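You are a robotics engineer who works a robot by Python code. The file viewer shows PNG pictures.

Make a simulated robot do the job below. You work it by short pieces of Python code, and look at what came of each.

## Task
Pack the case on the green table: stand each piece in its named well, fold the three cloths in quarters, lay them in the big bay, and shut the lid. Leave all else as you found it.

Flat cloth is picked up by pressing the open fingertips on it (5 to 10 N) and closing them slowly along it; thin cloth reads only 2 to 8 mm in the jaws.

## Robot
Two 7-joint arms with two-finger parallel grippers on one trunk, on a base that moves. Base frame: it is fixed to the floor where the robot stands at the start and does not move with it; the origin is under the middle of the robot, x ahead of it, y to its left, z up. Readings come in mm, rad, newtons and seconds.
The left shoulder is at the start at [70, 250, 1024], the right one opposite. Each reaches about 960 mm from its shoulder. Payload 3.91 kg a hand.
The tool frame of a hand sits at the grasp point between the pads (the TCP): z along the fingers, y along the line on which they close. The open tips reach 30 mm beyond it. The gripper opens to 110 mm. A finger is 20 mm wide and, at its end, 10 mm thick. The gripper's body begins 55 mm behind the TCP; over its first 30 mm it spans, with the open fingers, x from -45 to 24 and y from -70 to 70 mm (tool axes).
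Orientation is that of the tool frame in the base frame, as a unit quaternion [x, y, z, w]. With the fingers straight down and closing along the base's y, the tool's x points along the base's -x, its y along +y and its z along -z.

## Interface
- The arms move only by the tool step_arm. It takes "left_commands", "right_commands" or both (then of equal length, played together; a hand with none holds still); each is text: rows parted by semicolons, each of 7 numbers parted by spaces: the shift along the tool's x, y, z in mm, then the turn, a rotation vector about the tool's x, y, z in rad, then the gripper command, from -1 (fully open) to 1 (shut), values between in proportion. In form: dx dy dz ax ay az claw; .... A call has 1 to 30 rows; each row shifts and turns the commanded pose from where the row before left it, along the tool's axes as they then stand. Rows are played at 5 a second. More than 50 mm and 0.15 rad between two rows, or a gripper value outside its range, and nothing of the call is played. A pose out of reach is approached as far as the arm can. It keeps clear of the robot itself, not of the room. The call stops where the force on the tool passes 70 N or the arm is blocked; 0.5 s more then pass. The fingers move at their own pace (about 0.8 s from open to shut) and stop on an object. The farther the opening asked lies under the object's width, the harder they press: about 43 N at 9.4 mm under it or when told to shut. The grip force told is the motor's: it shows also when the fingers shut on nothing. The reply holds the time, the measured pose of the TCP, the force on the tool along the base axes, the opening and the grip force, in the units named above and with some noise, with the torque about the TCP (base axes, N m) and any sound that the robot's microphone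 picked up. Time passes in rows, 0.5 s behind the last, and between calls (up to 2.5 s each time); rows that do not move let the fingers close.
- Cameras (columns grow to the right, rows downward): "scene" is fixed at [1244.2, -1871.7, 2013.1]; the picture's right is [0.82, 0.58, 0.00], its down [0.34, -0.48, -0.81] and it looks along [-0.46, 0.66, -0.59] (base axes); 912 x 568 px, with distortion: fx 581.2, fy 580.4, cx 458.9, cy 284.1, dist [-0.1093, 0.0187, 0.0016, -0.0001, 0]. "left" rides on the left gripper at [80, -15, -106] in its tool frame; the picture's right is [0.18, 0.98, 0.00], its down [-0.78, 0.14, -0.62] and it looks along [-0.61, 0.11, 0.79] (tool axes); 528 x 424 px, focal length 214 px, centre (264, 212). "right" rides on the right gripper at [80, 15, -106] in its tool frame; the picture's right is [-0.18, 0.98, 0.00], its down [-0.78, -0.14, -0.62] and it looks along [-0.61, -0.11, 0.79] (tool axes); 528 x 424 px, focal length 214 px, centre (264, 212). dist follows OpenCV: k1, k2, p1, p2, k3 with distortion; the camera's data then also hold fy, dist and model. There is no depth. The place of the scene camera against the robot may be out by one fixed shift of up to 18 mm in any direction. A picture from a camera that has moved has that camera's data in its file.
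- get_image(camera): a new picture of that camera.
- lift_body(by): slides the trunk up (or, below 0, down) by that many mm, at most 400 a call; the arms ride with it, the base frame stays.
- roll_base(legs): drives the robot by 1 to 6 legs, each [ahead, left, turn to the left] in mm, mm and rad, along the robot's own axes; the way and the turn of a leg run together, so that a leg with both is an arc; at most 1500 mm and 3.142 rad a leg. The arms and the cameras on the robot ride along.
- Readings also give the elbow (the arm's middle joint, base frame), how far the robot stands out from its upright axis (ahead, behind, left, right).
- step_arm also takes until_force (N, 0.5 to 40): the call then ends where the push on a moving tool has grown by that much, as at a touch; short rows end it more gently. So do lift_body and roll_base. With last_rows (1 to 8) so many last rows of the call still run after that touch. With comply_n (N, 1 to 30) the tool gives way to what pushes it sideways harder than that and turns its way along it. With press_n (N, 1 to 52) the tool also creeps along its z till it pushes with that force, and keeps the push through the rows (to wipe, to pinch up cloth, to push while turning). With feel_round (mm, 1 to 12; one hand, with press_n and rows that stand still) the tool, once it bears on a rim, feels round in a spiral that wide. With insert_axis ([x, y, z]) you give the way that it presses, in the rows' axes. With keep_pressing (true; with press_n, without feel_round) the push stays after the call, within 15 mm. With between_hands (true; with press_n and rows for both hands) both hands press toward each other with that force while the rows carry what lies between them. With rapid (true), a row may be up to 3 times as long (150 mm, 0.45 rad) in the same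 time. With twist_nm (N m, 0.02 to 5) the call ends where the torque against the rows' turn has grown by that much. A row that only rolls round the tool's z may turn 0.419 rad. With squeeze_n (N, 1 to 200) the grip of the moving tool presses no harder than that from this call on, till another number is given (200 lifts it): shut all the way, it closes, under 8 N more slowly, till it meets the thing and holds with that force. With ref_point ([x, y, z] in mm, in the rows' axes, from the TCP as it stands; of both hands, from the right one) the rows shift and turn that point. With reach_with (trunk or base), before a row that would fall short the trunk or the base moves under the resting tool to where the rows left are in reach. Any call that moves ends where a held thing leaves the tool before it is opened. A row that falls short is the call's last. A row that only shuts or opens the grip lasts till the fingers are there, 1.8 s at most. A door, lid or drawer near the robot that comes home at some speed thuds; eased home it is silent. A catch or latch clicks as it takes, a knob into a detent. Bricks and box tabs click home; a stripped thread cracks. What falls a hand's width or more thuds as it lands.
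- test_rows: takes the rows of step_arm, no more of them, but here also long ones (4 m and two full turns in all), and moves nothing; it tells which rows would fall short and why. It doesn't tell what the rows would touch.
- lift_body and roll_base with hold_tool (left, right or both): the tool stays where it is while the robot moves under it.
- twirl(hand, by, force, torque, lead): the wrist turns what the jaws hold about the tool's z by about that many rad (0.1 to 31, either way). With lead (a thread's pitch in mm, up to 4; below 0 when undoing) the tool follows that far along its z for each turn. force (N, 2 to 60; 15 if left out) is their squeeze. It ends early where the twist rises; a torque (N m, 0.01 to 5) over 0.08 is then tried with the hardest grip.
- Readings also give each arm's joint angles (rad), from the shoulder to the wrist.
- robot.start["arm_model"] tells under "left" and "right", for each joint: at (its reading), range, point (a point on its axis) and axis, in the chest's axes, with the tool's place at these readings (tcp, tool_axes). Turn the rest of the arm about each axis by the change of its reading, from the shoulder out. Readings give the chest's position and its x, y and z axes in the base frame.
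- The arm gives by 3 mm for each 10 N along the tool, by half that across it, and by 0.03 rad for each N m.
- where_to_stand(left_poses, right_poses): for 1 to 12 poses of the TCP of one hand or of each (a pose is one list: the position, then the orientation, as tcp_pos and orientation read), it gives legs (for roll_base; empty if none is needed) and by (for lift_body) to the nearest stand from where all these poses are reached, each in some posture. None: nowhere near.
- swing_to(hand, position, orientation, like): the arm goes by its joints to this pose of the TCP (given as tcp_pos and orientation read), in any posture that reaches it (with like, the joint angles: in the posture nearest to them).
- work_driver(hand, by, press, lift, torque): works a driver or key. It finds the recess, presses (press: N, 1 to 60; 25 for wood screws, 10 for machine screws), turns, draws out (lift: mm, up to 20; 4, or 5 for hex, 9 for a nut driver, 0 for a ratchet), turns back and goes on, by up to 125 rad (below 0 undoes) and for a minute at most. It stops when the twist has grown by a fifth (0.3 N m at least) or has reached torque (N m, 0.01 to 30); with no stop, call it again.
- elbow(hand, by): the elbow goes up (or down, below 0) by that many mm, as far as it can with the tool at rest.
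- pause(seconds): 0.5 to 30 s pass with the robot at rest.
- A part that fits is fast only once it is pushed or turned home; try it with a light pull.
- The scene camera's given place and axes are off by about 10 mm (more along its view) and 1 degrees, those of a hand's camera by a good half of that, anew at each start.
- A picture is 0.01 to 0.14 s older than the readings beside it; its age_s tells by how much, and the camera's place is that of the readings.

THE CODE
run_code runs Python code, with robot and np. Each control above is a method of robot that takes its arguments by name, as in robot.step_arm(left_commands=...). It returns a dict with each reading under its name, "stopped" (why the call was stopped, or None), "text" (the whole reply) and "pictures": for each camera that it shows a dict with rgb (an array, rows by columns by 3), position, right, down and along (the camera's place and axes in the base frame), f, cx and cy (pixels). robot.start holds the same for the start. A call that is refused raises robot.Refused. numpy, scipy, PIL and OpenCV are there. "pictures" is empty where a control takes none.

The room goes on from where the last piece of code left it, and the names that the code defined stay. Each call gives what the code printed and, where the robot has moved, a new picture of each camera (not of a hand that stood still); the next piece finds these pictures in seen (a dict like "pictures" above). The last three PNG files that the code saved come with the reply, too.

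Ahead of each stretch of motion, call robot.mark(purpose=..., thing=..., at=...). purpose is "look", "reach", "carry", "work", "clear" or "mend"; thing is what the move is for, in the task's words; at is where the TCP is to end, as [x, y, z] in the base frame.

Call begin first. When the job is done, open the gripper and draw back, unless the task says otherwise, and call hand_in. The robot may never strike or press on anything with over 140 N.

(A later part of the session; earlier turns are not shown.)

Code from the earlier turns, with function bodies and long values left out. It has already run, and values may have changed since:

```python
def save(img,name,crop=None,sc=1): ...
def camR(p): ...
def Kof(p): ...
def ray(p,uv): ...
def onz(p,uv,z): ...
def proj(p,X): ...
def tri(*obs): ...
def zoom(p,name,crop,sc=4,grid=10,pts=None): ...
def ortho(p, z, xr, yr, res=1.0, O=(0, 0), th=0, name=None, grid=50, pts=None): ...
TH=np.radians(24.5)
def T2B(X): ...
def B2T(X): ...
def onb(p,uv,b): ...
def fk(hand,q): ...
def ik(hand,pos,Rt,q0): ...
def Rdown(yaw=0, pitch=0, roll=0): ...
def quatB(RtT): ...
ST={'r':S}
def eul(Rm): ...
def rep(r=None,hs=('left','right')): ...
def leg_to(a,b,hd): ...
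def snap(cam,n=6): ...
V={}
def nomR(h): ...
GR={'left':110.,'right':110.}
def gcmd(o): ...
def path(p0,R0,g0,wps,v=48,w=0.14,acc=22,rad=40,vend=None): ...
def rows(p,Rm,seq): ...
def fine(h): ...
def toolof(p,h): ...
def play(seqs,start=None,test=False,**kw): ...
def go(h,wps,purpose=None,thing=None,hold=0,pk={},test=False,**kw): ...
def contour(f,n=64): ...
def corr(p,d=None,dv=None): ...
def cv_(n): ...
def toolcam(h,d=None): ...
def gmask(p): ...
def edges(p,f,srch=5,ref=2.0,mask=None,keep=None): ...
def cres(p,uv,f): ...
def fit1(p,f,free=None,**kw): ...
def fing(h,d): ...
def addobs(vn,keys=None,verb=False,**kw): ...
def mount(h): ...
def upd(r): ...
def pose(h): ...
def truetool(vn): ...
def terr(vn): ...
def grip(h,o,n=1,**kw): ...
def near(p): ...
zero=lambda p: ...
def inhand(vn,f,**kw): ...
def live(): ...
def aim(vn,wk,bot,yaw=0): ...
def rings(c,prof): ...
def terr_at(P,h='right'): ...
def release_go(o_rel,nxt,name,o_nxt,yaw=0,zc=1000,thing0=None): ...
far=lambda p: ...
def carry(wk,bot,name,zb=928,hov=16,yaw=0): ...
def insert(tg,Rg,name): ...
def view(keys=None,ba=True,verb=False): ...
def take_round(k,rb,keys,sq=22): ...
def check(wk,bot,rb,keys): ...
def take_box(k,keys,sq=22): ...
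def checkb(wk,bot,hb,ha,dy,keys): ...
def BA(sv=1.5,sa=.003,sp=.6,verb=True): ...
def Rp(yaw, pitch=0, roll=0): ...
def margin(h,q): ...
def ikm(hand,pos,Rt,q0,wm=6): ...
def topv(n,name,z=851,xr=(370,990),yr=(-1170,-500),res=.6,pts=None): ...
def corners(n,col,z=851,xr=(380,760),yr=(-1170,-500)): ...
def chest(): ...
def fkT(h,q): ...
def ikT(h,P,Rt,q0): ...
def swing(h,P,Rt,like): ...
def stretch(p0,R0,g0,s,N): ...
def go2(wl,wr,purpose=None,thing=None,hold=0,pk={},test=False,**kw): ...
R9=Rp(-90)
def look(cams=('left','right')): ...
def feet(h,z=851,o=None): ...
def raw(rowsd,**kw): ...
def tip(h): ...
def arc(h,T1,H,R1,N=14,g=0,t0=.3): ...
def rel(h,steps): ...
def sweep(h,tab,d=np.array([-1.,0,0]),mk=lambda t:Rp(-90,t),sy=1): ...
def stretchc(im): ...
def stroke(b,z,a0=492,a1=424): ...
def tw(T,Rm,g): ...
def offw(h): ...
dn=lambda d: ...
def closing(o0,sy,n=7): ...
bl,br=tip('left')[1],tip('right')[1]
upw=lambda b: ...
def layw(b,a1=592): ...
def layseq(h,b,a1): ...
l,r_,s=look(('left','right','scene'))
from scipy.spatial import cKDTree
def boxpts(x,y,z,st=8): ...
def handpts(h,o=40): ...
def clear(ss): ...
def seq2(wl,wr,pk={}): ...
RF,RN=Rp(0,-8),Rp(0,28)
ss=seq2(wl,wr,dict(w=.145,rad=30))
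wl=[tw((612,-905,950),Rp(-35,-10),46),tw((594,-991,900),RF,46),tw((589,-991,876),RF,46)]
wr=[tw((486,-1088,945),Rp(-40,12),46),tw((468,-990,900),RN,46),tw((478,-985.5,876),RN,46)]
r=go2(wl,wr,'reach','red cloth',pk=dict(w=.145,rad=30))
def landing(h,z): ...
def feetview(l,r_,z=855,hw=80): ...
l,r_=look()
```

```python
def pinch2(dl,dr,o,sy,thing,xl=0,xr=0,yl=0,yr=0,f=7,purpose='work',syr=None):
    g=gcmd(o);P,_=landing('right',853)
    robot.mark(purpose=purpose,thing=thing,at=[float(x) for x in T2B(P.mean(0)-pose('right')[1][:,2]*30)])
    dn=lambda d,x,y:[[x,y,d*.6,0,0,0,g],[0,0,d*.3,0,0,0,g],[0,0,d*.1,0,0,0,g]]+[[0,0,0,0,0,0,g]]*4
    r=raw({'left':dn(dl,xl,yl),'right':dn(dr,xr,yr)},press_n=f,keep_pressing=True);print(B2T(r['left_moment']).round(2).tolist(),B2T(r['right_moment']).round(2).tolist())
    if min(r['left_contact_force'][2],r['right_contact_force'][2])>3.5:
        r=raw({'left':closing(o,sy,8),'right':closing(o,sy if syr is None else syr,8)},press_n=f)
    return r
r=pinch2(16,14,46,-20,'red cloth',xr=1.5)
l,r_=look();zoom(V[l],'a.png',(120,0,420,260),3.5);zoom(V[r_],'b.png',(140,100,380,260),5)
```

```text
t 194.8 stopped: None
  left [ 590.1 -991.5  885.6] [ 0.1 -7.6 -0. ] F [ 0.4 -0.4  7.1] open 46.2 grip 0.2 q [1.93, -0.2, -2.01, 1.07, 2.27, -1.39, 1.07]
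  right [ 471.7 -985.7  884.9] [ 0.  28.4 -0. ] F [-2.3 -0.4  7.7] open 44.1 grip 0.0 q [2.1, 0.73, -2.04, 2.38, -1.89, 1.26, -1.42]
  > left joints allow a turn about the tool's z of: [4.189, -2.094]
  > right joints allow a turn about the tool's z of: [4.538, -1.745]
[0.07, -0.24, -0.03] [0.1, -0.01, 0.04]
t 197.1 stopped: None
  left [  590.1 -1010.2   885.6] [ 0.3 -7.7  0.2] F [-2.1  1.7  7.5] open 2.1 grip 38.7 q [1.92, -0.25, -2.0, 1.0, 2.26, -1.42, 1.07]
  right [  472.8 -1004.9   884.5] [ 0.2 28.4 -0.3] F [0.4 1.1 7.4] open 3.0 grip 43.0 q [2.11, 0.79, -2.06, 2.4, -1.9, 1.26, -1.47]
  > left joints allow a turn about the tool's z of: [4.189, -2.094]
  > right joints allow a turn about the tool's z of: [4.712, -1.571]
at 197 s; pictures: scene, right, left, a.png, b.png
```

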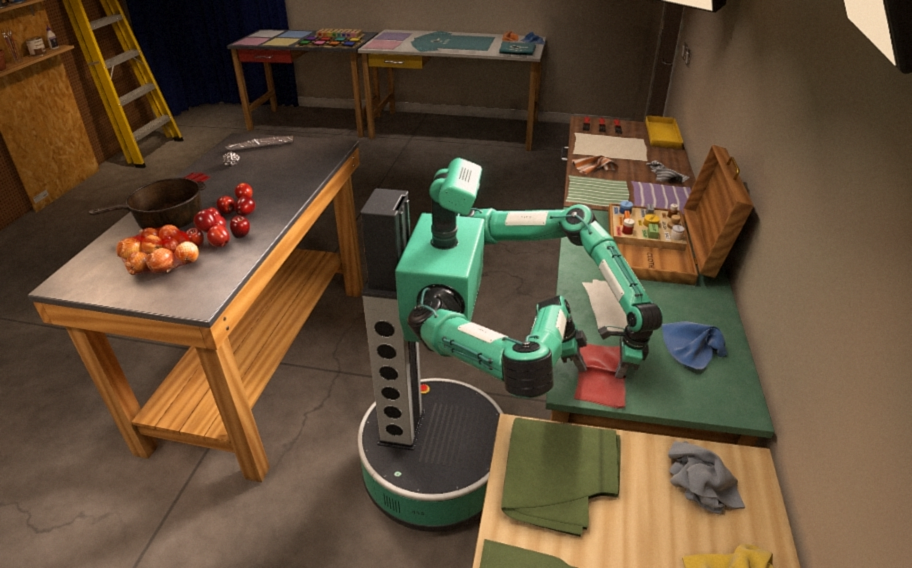

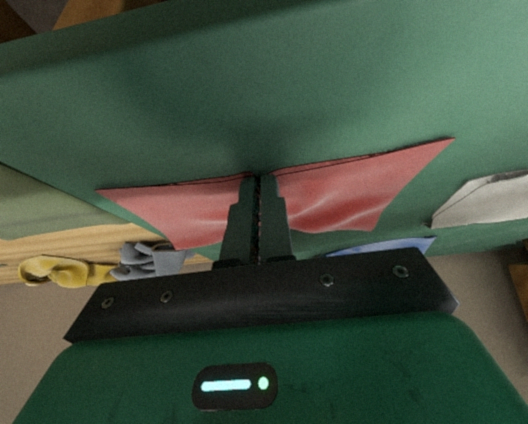

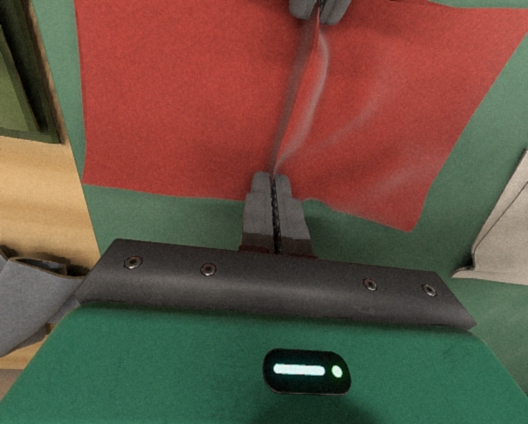

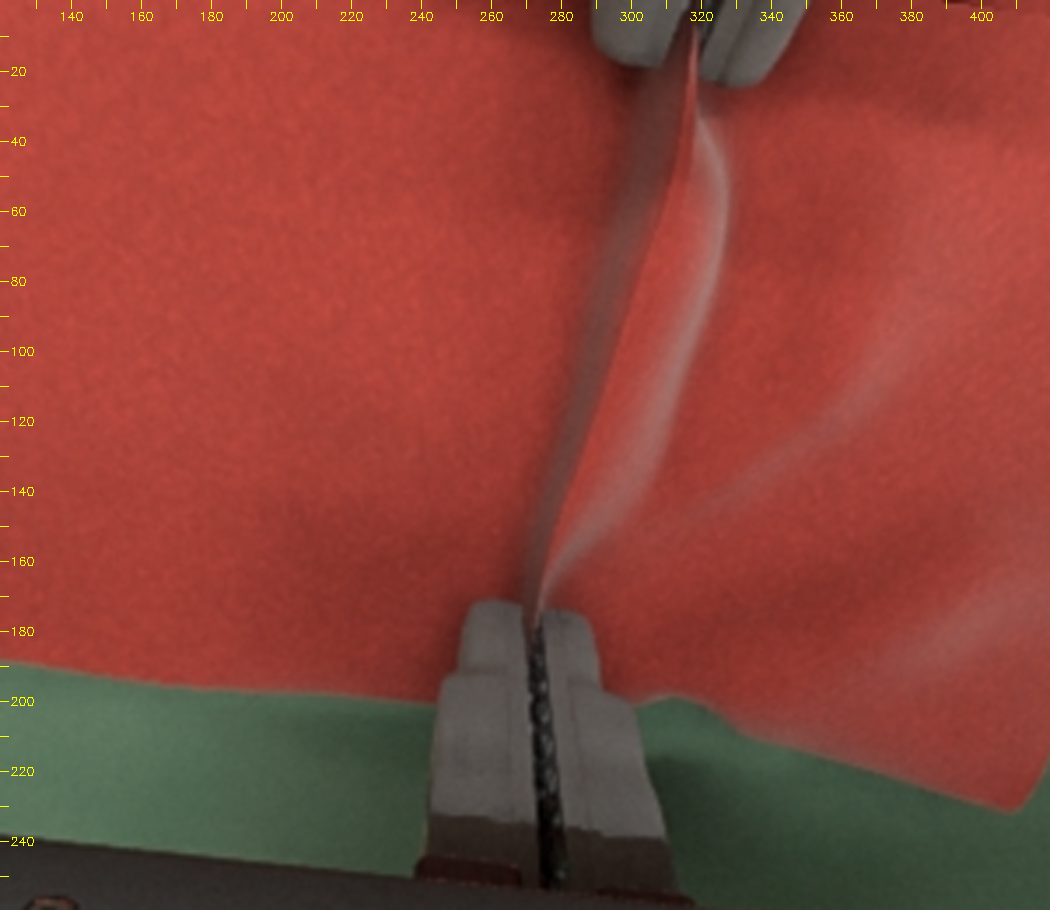

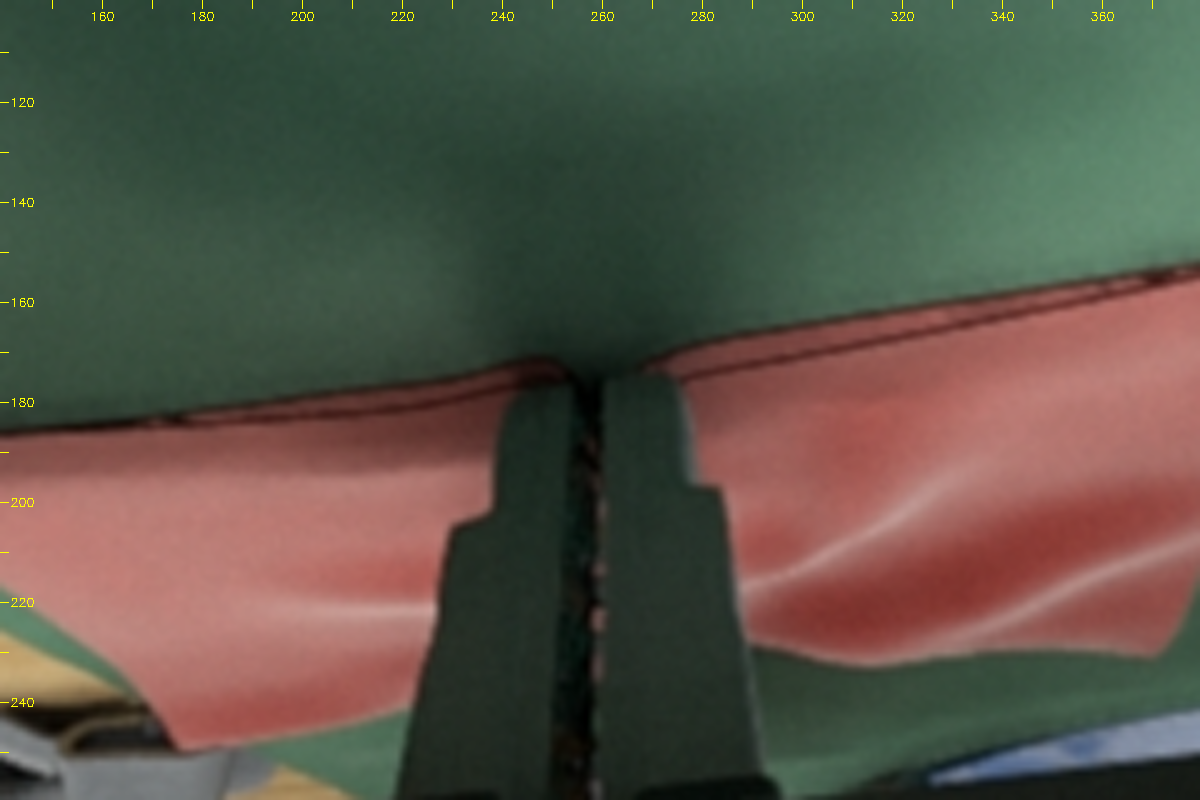

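```python
l,r_,s=look(('left','right','scene'))
ortho(cv_(l),855,(430,680),(-1160,-820),.3,th=TH,name='a.png',grid=20)
zoom(V[s],'b.png',(565,330,655,415),11)
```

```text
at 197 s; pictures: a.png, b.png
```

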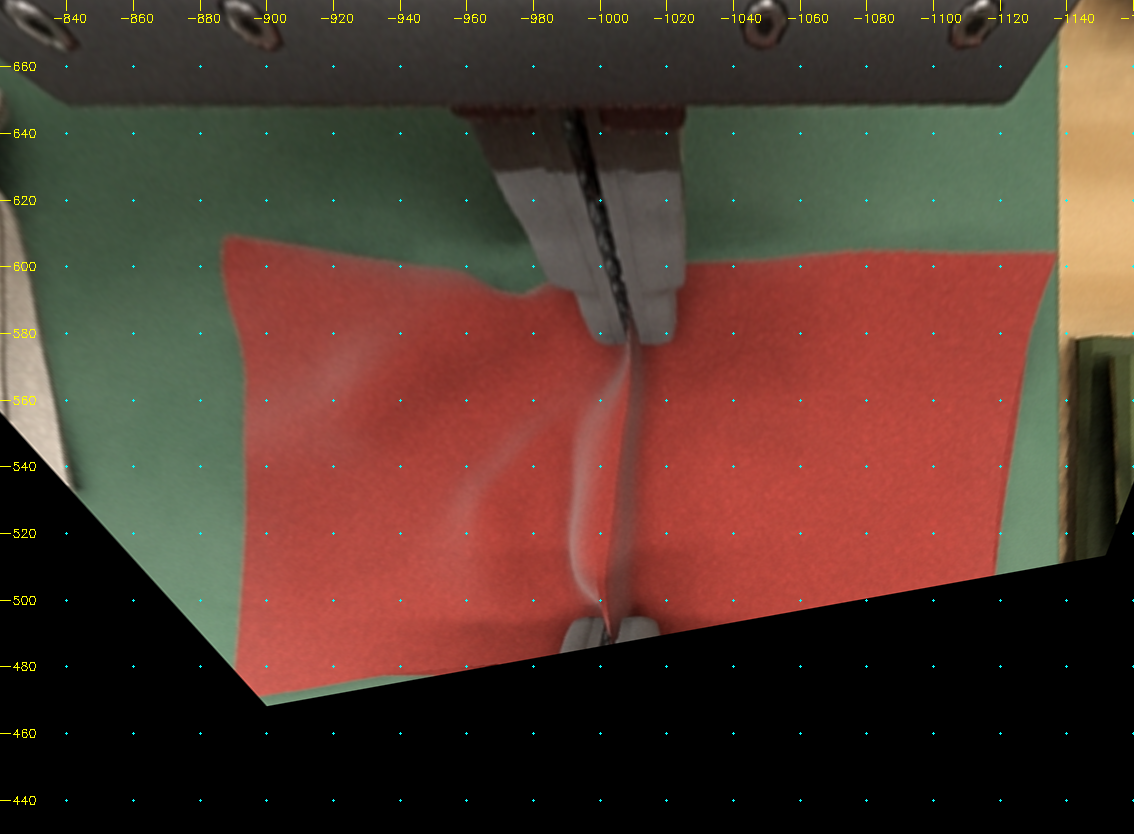

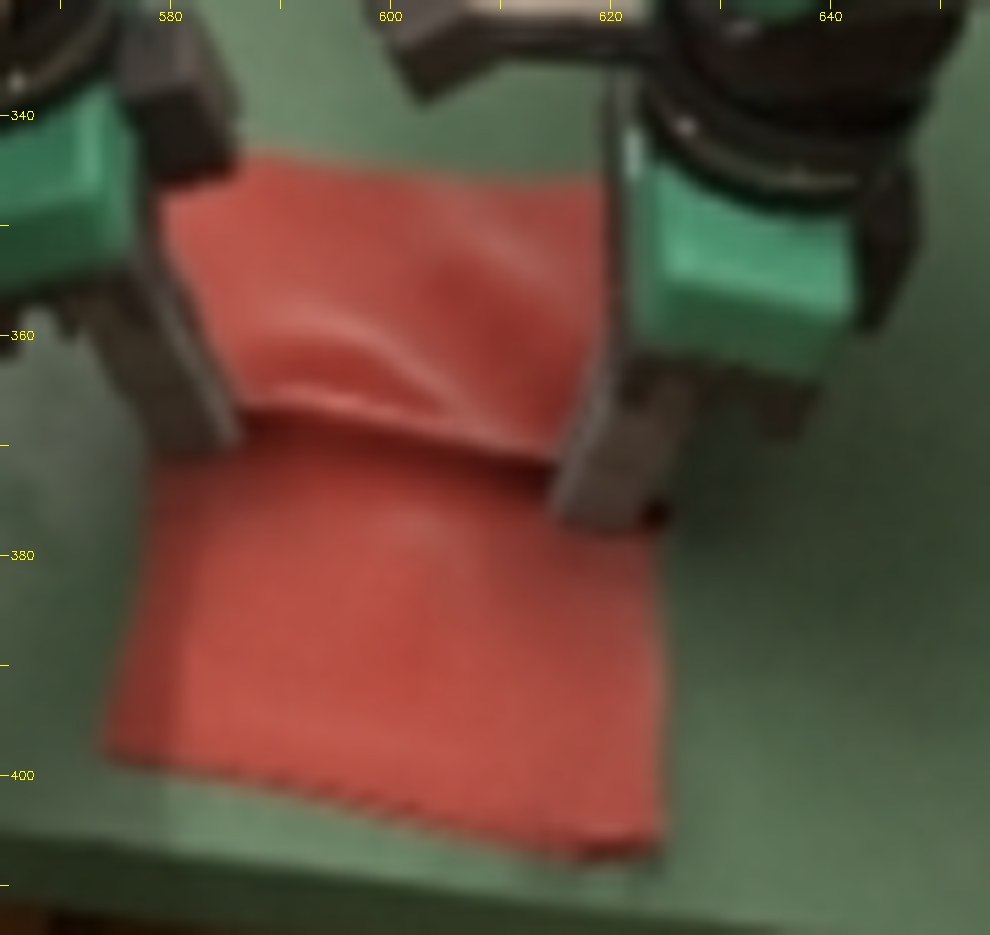

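```python
def shiftw(h,ds,Rs=None,g=0):
    T=tip(h);Rm=pose(h)[1];return [tw(T+np.array(d,float),Rm if Rs is None else Rs[i]@Rm,g) for i,d in enumerate(ds)]
print(tip('left'),tip('right'))
ds=[(0,6,75),(0,45,135),(0,90,135)]
ss=seq2(shiftw('left',ds),shiftw('right',ds),dict(v=28,acc=12,rad=35));play(ss,test=True)
robot.mark(purpose='work',thing='red cloth',at=[float(x) for x in T2B(ss['right'][-1][0])])
r=play(ss);rep(r)
```

```text
[  586.1 -1010.1   855.9] [  487.1 -1005.    858.1]
every row is in reach
t 199.4 stopped: None
  left [ 590.8 -921.2 1017.6] [ 0.2 -7.8  0.1] F [-1.3 -0.6  0.4] open 2.1 grip 38.6 q [2.11, -0.03, -1.92, 1.16, 2.32, -1.57, 1.04]
  right [ 473.6 -916.2 1016.8] [ 0.3 28.1 -0.3] F [-0.2 -1.1 -0.4] open 3.0 grip 42.8 q [2.3, 0.56, -1.83, 2.2, -1.49, 1.36, -1.52]
  > left joints allow a turn about the tool's z of: [4.189, -2.269]
  > right joints allow a turn about the tool's z of: [4.538, -1.396]
at 200 s; pictures: scene, right, left
```

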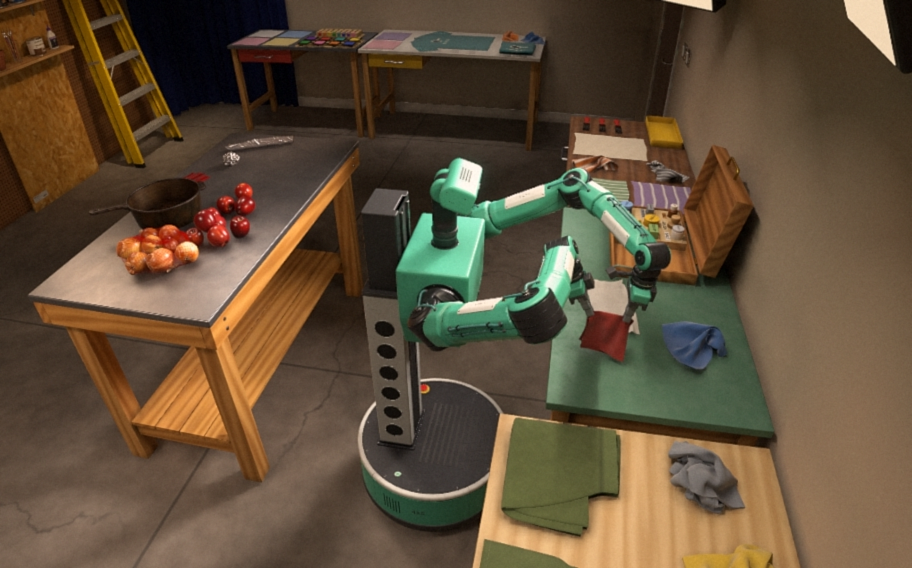

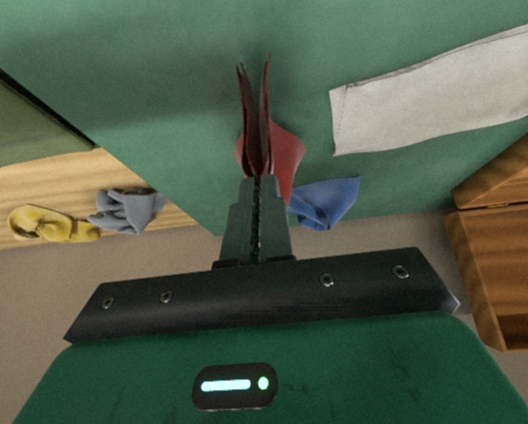

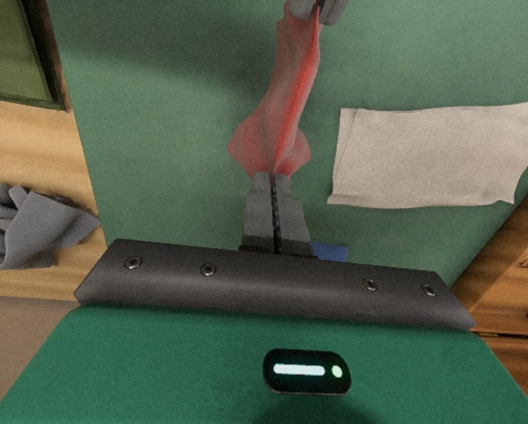

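```python
l,r_,s=look(('left','right','scene'));zoom(V[s],'a.png',(555,290,665,400),9);zoom(V[r_],'b.png',(170,0,350,220),5);zoom(V[l],'c.png',(190,0,380,220),5)
```

```text
at 200 s; pictures: a.png, b.png, c.png
```

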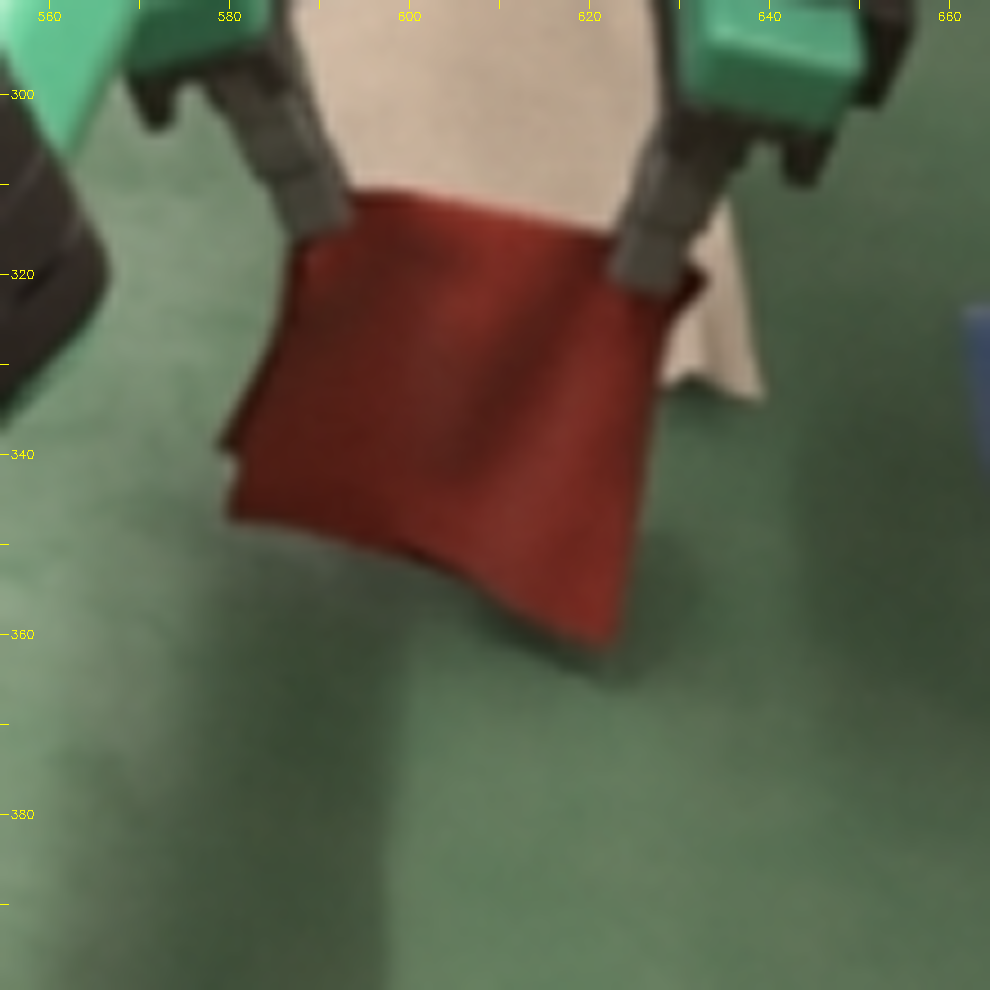

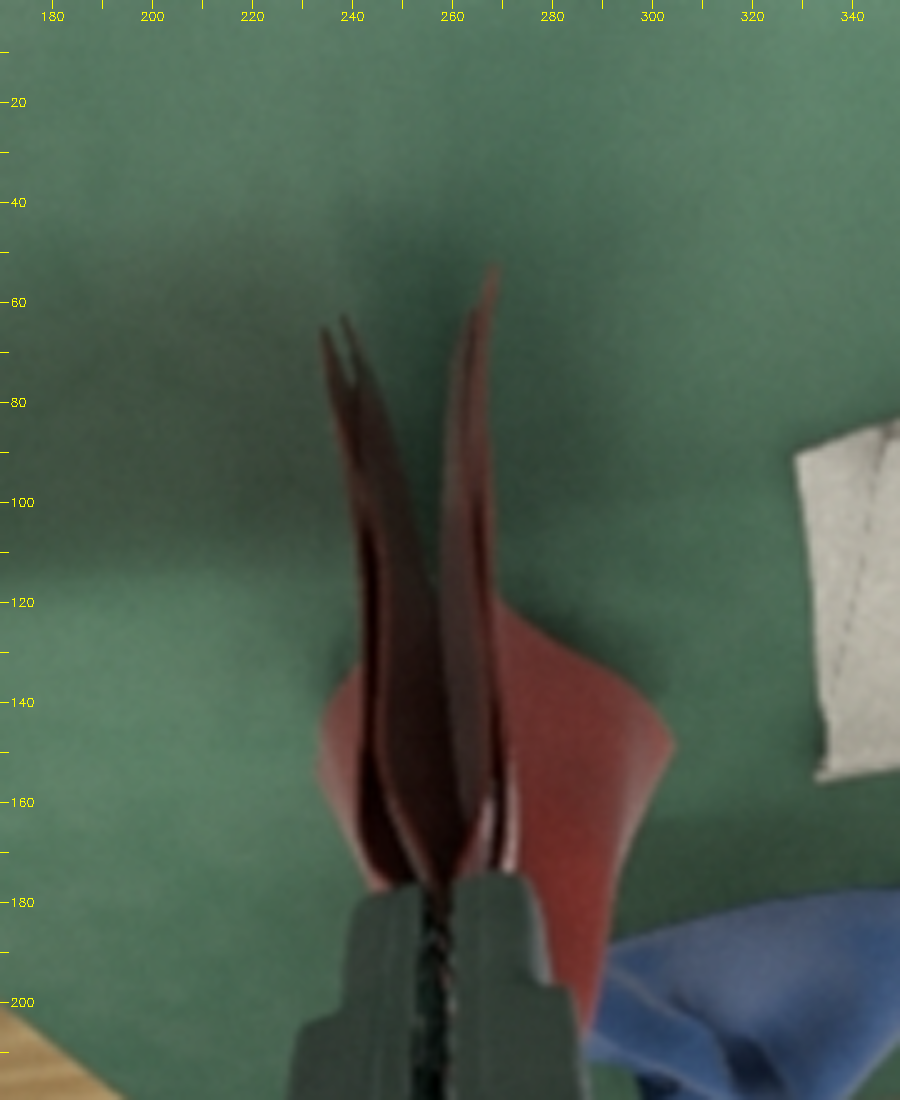

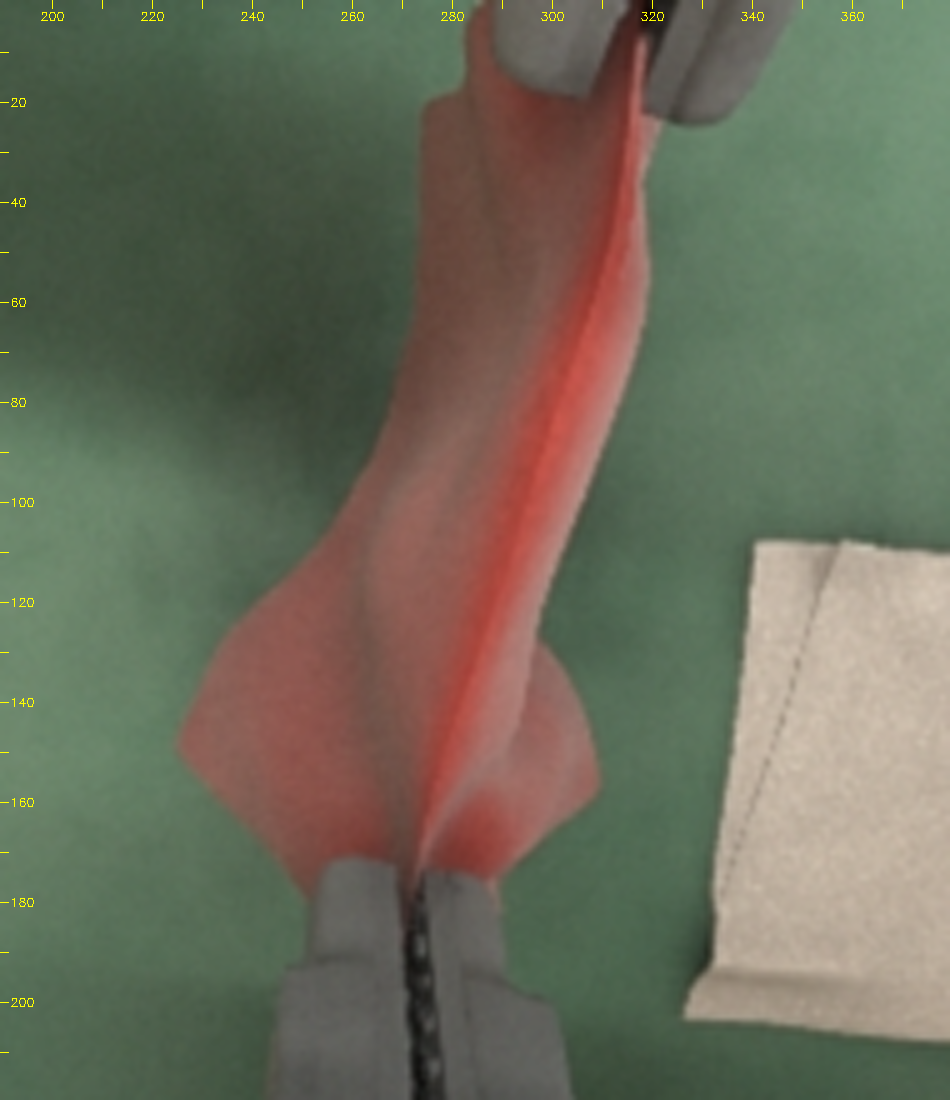

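```python
Tl=tip('left');print(Tl)
def relpath(pts,h='left'):
    T=tip(h);return [np.array(p,float)-T for p in pts]
ds=relpath([(580,-866,986),(578,-895,964),(577,-945,945),(576,-1020,886),(575,-1064,863)])
ss=seq2(shiftw('left',ds),shiftw('right',ds),dict(v=28,acc=12,rad=14));print(len(ss['left']));play(ss,test=True)
```

```text
[ 586.8 -921.1  987.7]
12
every row is in reach
at 200 s; pictures: scene
```

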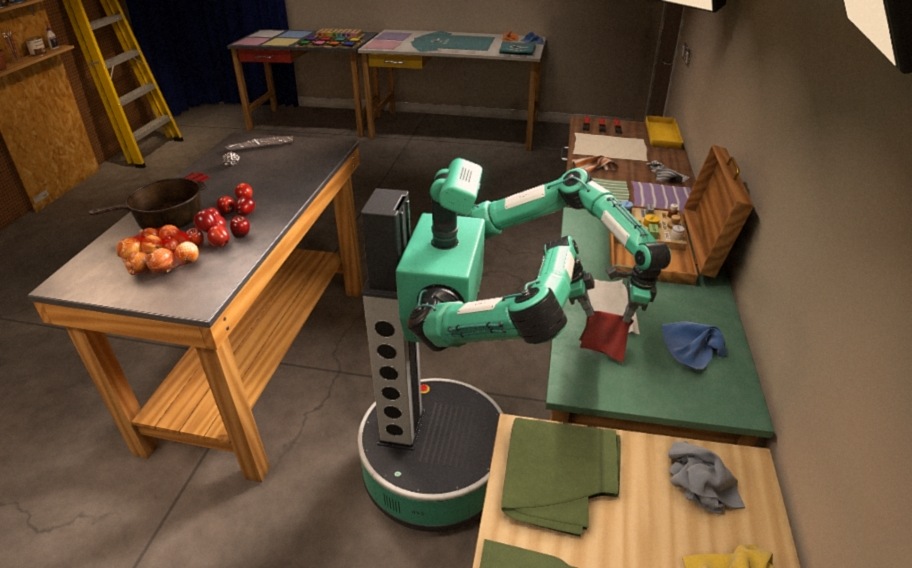

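```python
def chain(parts,pks):
    """parts: list of (left waypoints, right waypoints); the hands come to rest between the parts"""
    cur={h:(*pose(h),GR[h]) for h in ('left','right')};out={'left':[],'right':[]}
    for (wl,wr),pk in zip(parts,pks):
        ss={h:path(*cur[h],w,**pk) for h,w in (('left',wl),('right',wr))};N=max(len(s) for s in ss.values())
        for h in ss: out[h]+=stretch(*cur[h],ss[h],N);cur[h]=out[h][-1]
    return out
def run2(ss,purpose,thing,**kw):
    robot.mark(purpose=purpose,thing=thing,at=[float(x) for x in T2B(ss['right'][-1][0])]);r=play(ss,**kw);rep(r);return r
wl,wr=shiftw('left',ds),shiftw('right',ds)
ss=chain([(wl[:1],wr[:1]),(wl[1:],wr[1:])],[dict(v=22,acc=11),dict(v=26,acc=12,rad=25)]);print(len(ss['left']))
r=run2(ss,'work','red cloth')
l,r_,s=look(('left','right','scene'));zoom(V[s],'a.png',(555,320,665,420),9);ortho(cv_(l),857,(430,680),(-1160,-820),.3,th=TH,name='b.png',grid=20)
```

```text
15
t 203.7 stopped: None
  left [  578.3 -1064.1   893.4] [ 0.2 -7.8  0.1] F [-1.3 -0.   1.7] open 2.1 grip 38.4 q [1.87, -0.37, -1.93, 0.84, 2.21, -1.49, 1.09]
  right [  461.4 -1058.4   891.7] [ 0.2 28.2 -0.5] F [ 0.2 -0.2  0.4] open 3.0 grip 43.2 q [2.18, 0.97, -2.11, 2.46, -1.89, 1.26, -1.61]
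  > left joints allow a turn about the tool's z of: [4.014, -1.047]
  > right joints allow a turn about the tool's z of: [4.712, -1.396]
at 205 s; pictures: scene, right, left, a.png, b.png
```

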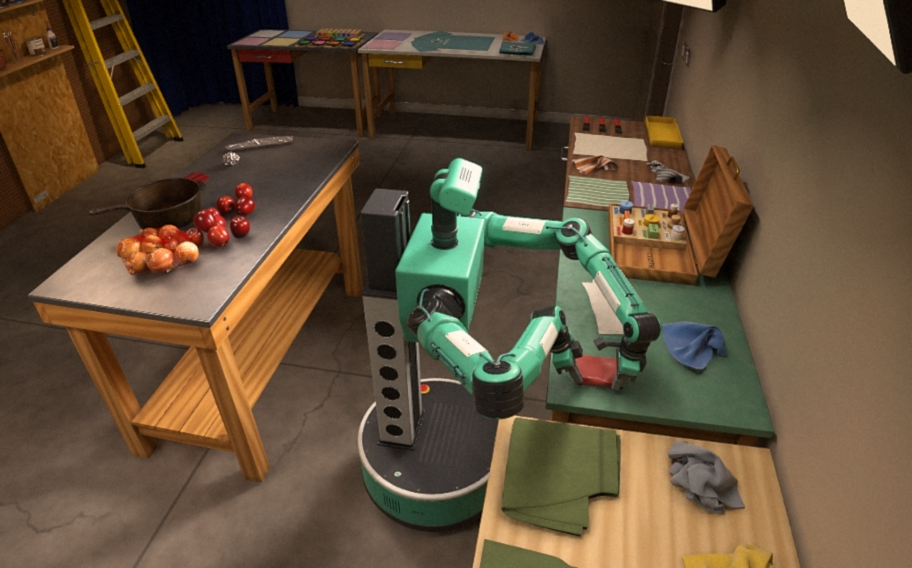

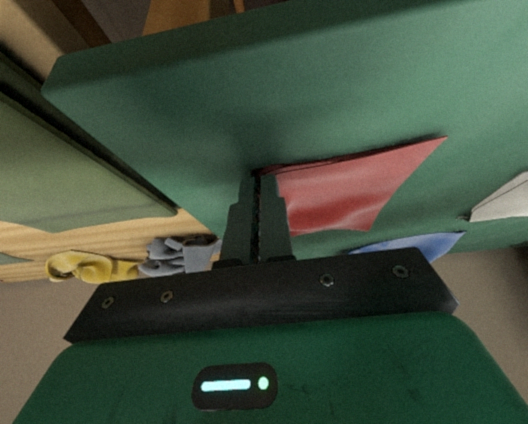

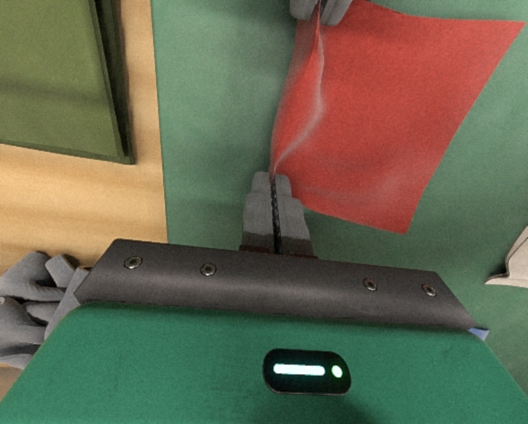

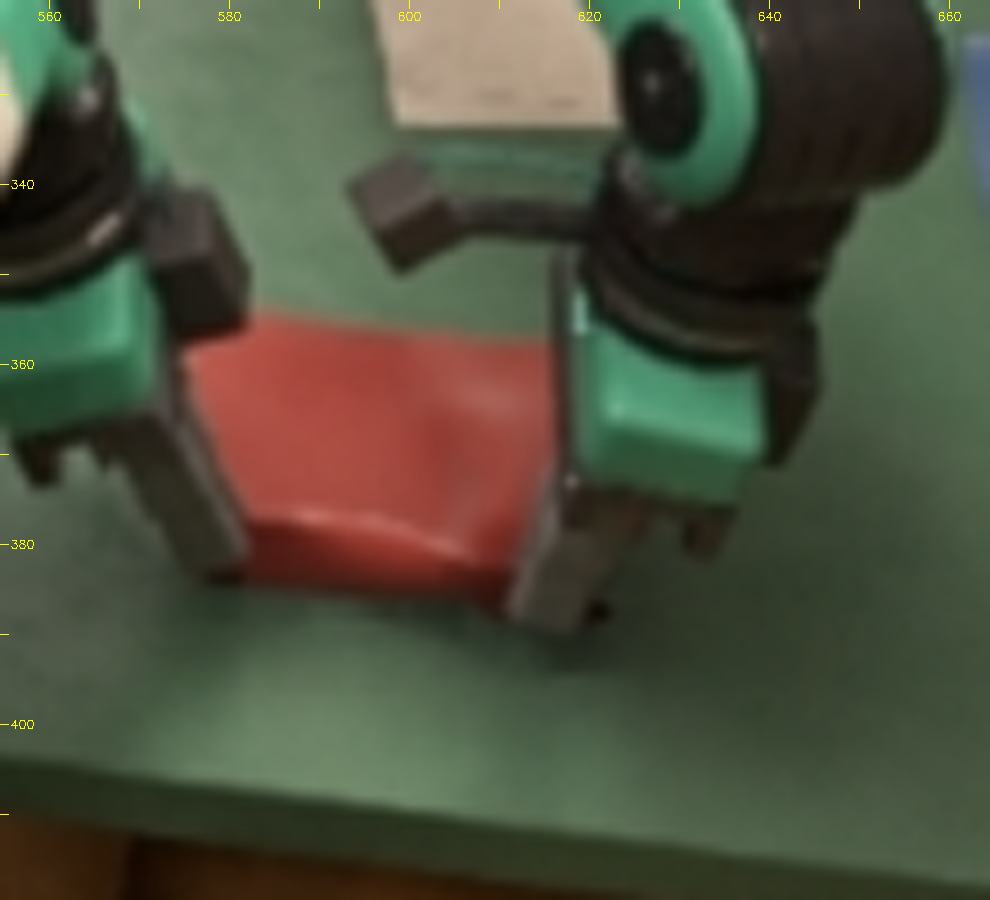

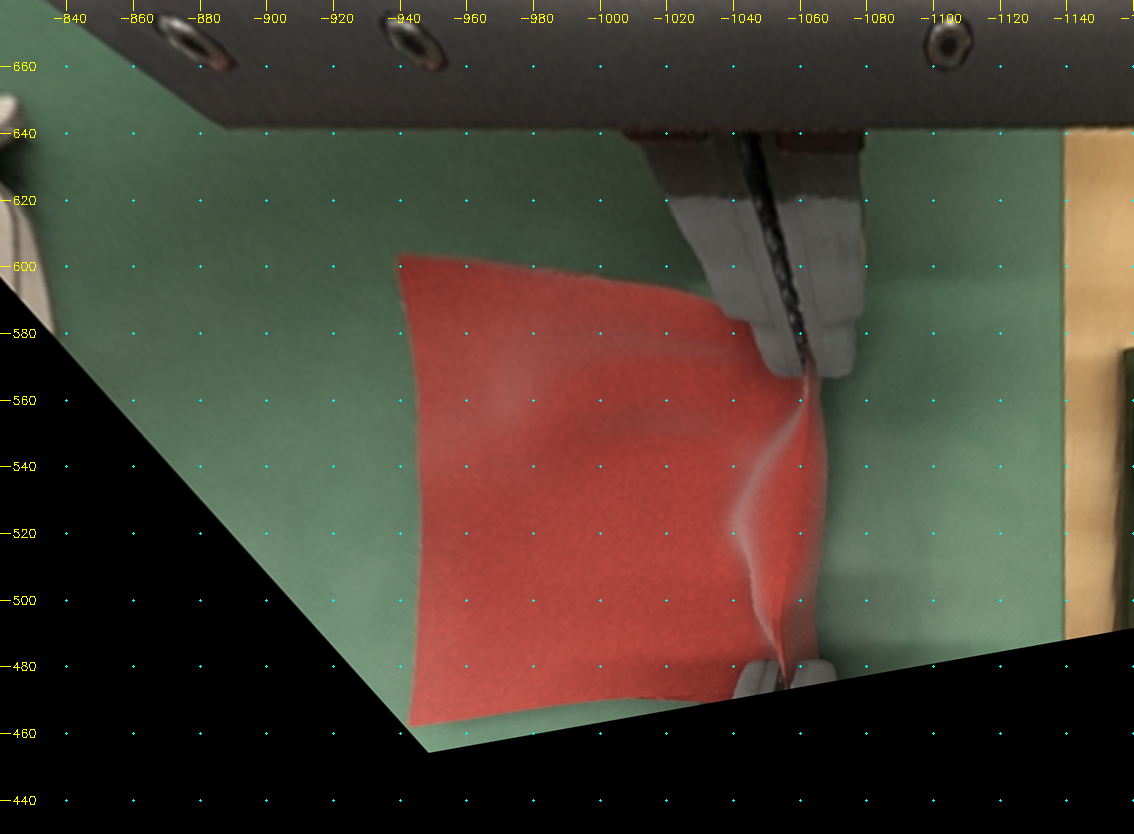

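```python
Tl,Tr=tip('left'),tip('right');Rl,Rr=pose('left')[1],pose('right')[1]
RL=Rp(12)
parts=[([tw(Tl+[0,0,3],Rl,20)],[tw(Tr+[0,0,3],Rr,20)]),
 ([tw(Tl+[0,6,55],Rl,24),tw((560,-800,945),Rp(5,-4),24),tw((496,-594,915),RL,24),tw((495,-594,874),RL,24)],
  [tw(Tr+[-4,0,55],Rp(0,22),28),tw((480,-1000,945),Rp(-35,8),28),tw((551,-832,915),R9,28),tw((551,-832,874),R9,28)])]
ss=chain(parts,[dict(),dict(w=.145,rad=35)]);ss={h:s[:1]+s for h,s in ss.items()}
print(len(ss['left']),clear(ss));play(ss,test=True)
```

```text
17 [28 28 24 14  5  1  2  5 18 23 19 12 23 47 68 73 73]
every row is in reach
at 208 s; pictures: scene
```

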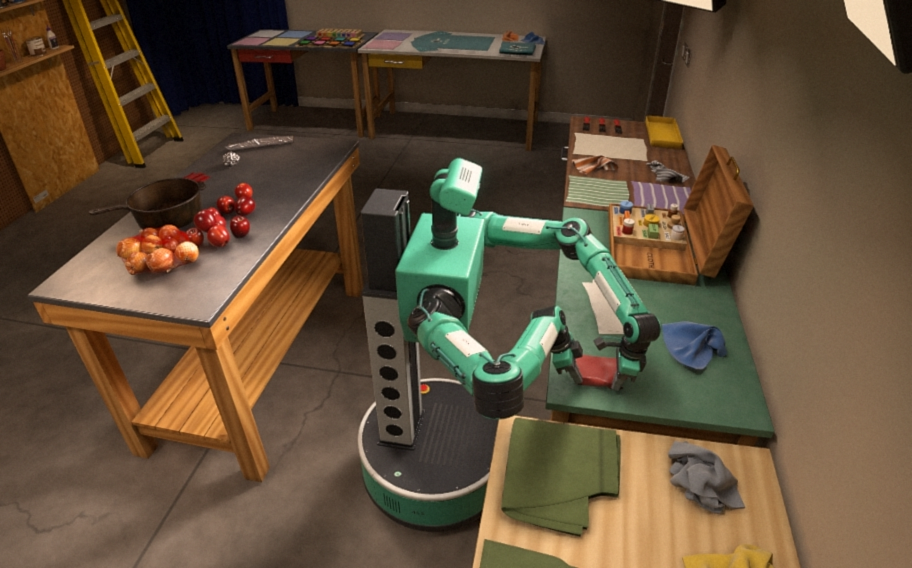

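```python
def solo(h,parts,pks,cur=None):
    cur=cur or (*pose(h),GR[h]);out=[]
    for w,pk in zip(parts,pks):
        out+=path(*cur,w,**pk);cur=out[-1]
    return out
def pad(ss): N=max(len(s) for s in ss.values());return {h:s+[s[-1]]*(N-len(s)) for h,s in ss.items()}
o1=tw(Tl+[0,0,3],Rl,20);o2=tw(Tr+[0,0,3],Rr,20)
sl=[o1,o1]+solo('left',[[tw(Tl+[4,6,55],Rl,24),tw((575,-800,940),Rp(5,-6),24),tw((496,-594,915),RL,24),tw((495,-594,874),RL,24)]],[dict(w=.145,rad=35)],o1)
sr=[o2,o2]+solo('right',[[tw(Tr+[-4,0,70],Rr,28)],[tw((485,-1020,935),Rp(-40,12),28),tw((551,-832,915),R9,28),tw((551,-832,874),R9,28)]],[dict(v=16,acc=10,vend=14),dict(w=.145,rad=35)],o2)
ss=pad({'left':sl,'right':sr});print(len(sl),len(sr),clear(ss));play(ss,test=True)
if clear(ss).min()>=24:
    r=run2(ss,'mend','white cloth')
    l,r_=look();feetview(l,r_,z=853,hw=60)
```

```text
16 21 [ 28  28  35  45  40  36  48  83 115 144 167 184 210 203 180 150 127 104  83  73  73]
every row is in reach
t 215.7 stopped: None
  left [ 497.3 -594.7  901.9] [11.7 -0.3 -0.4] F [-0.9 -0.3  0.3] open 24.1 grip 0.1 q [2.19, 0.84, -2.14, 2.05, 1.9, -1.32, 1.23]
  right [ 552.7 -833.2  904.3] [-89.8  -0.1  -0.1] F [-0.1 -0.5 -0.2] open 29.1 grip 0.1 q [2.08, 0.26, -2.02, 1.69, -1.1, 1.24, -0.32]
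  > left joints allow a turn about the tool's z of: [4.189, -1.92]
  > right joints allow a turn about the tool's z of: [3.665, -2.793]
left gap along the tool 18.7
right gap along the tool 21.2
at 216 s; pictures: scene, right, left, a.png, b.png
```

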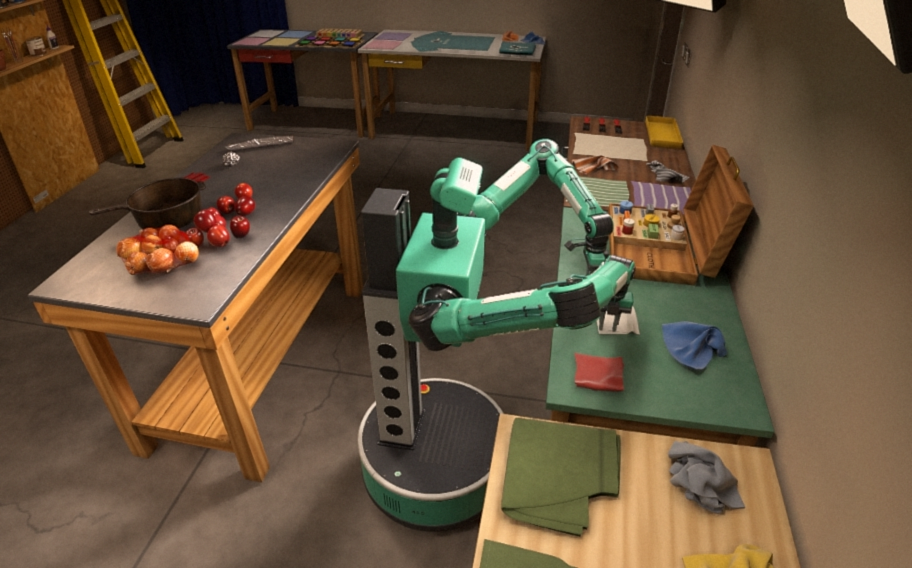

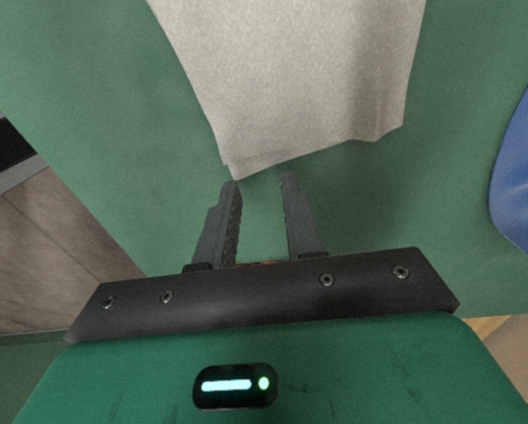

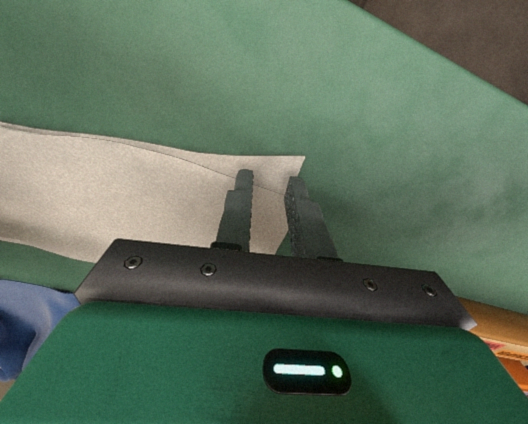

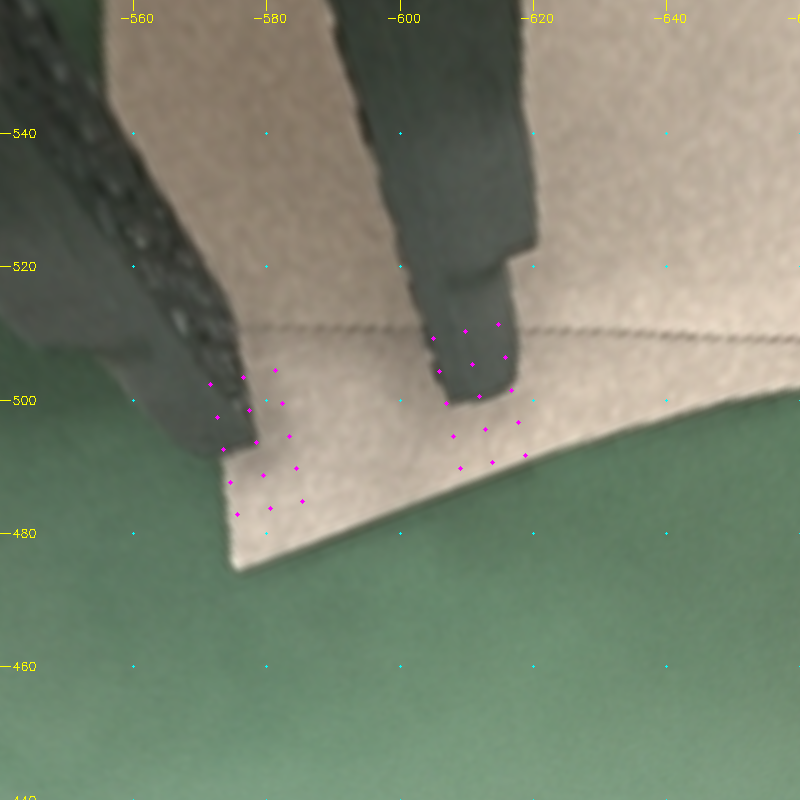

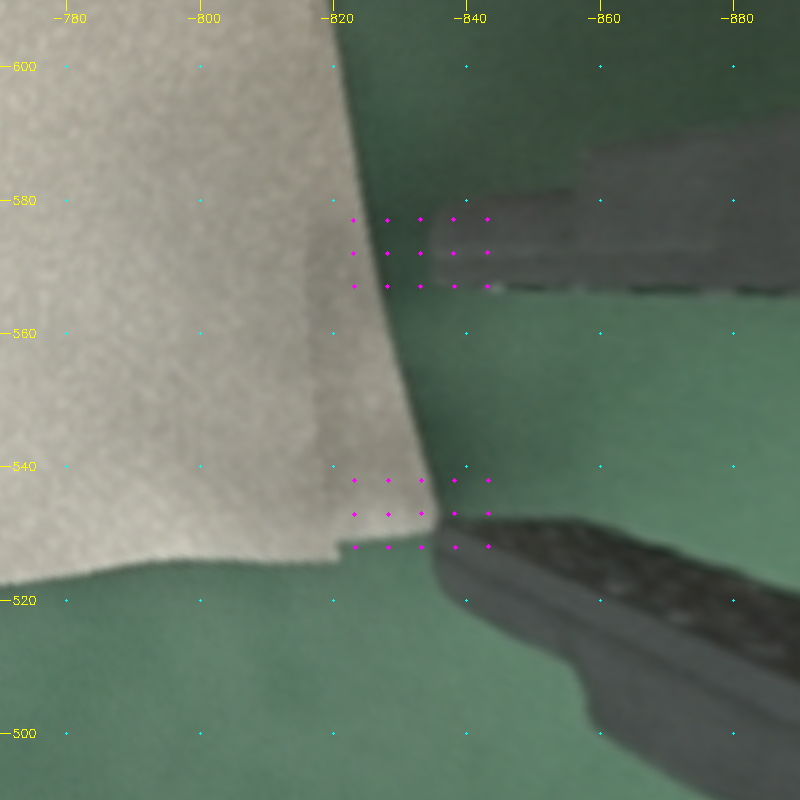

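```python
def pinchat(tl,tr,o,sy,thing,f=7,purpose='work',n=6):
    """tl,tr: (tip position on the cloth, orientation); the last 3 mm are made by pressing"""
    ss={}
    for h,t in (('left',tl),('right',tr)):
        T,Rm=np.array(t[0],float),t[1];oo=o[h] if isinstance(o,dict) else o;gap=(tip(h)-T)@-Rm[:,2]
        ss[h]=[tw(T-Rm[:,2]*d,Rm,oo) for d in (gap*.6,gap*.25,2)];ss[h]+=[ss[h][-1]]*4
    r=run2(ss,purpose,thing,press_n=f,keep_pressing=True)
    if min(r['left_contact_force'][2],r['right_contact_force'][2])>3.5:
        r=raw({h:closing(GR[h],sy[h],n) for h in ss},press_n=f)
    return r
r=pinchat(((491,-594,854),Rp(16)),((550,-830.5,853),Rp(-84)),24,{'left':-11,'right':11},'white cloth',purpose='mend',n=4)
l,r_=look();zoom(V[l],'a.png',(180,120,360,250),6);zoom(V[r_],'b.png',(170,110,350,240),6)
```

```text
t 217.3 stopped: None
  left [ 490.6 -594.   884.2] [16.2  0.3  0. ] F [ 0.1 -0.7  6.6] open 24.1 grip 0.0 q [2.17, 0.85, -2.16, 2.08, 1.85, -1.29, 1.34]
  right [ 549.9 -830.   883.8] [-84.2  -0.2  -0.1] F [-0.9 -0.3  4.3] open 23.9 grip 0.0 q [2.04, 0.25, -2.02, 1.7, -1.14, 1.22, -0.39]
  > left joints allow a turn about the tool's z of: [4.363, -1.745]
  > right joints allow a turn about the tool's z of: [3.84, -2.618]
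t 218.7 stopped: None
  left [ 493.5 -603.6  884. ] [16.4  0.3  0. ] F [-1.8  1.6  7.6] open 0.0 grip 25.2 q [2.16, 0.82, -2.15, 2.07, 1.86, -1.29, 1.36]
  right [ 559.  -828.4  883.8] [-84.   -0.1  -0.2] F [-1.5 -0.7  7. ] open 0.0 grip 16.3 q [2.02, 0.24, -2.02, 1.66, -1.14, 1.23, -0.42]
  > left joints allow a turn about the tool's z of: [4.363, -1.745]
  > right joints allow a turn about the tool's z of: [3.84, -2.618]
at 219 s; pictures: scene, right, left, a.png, b.png
```

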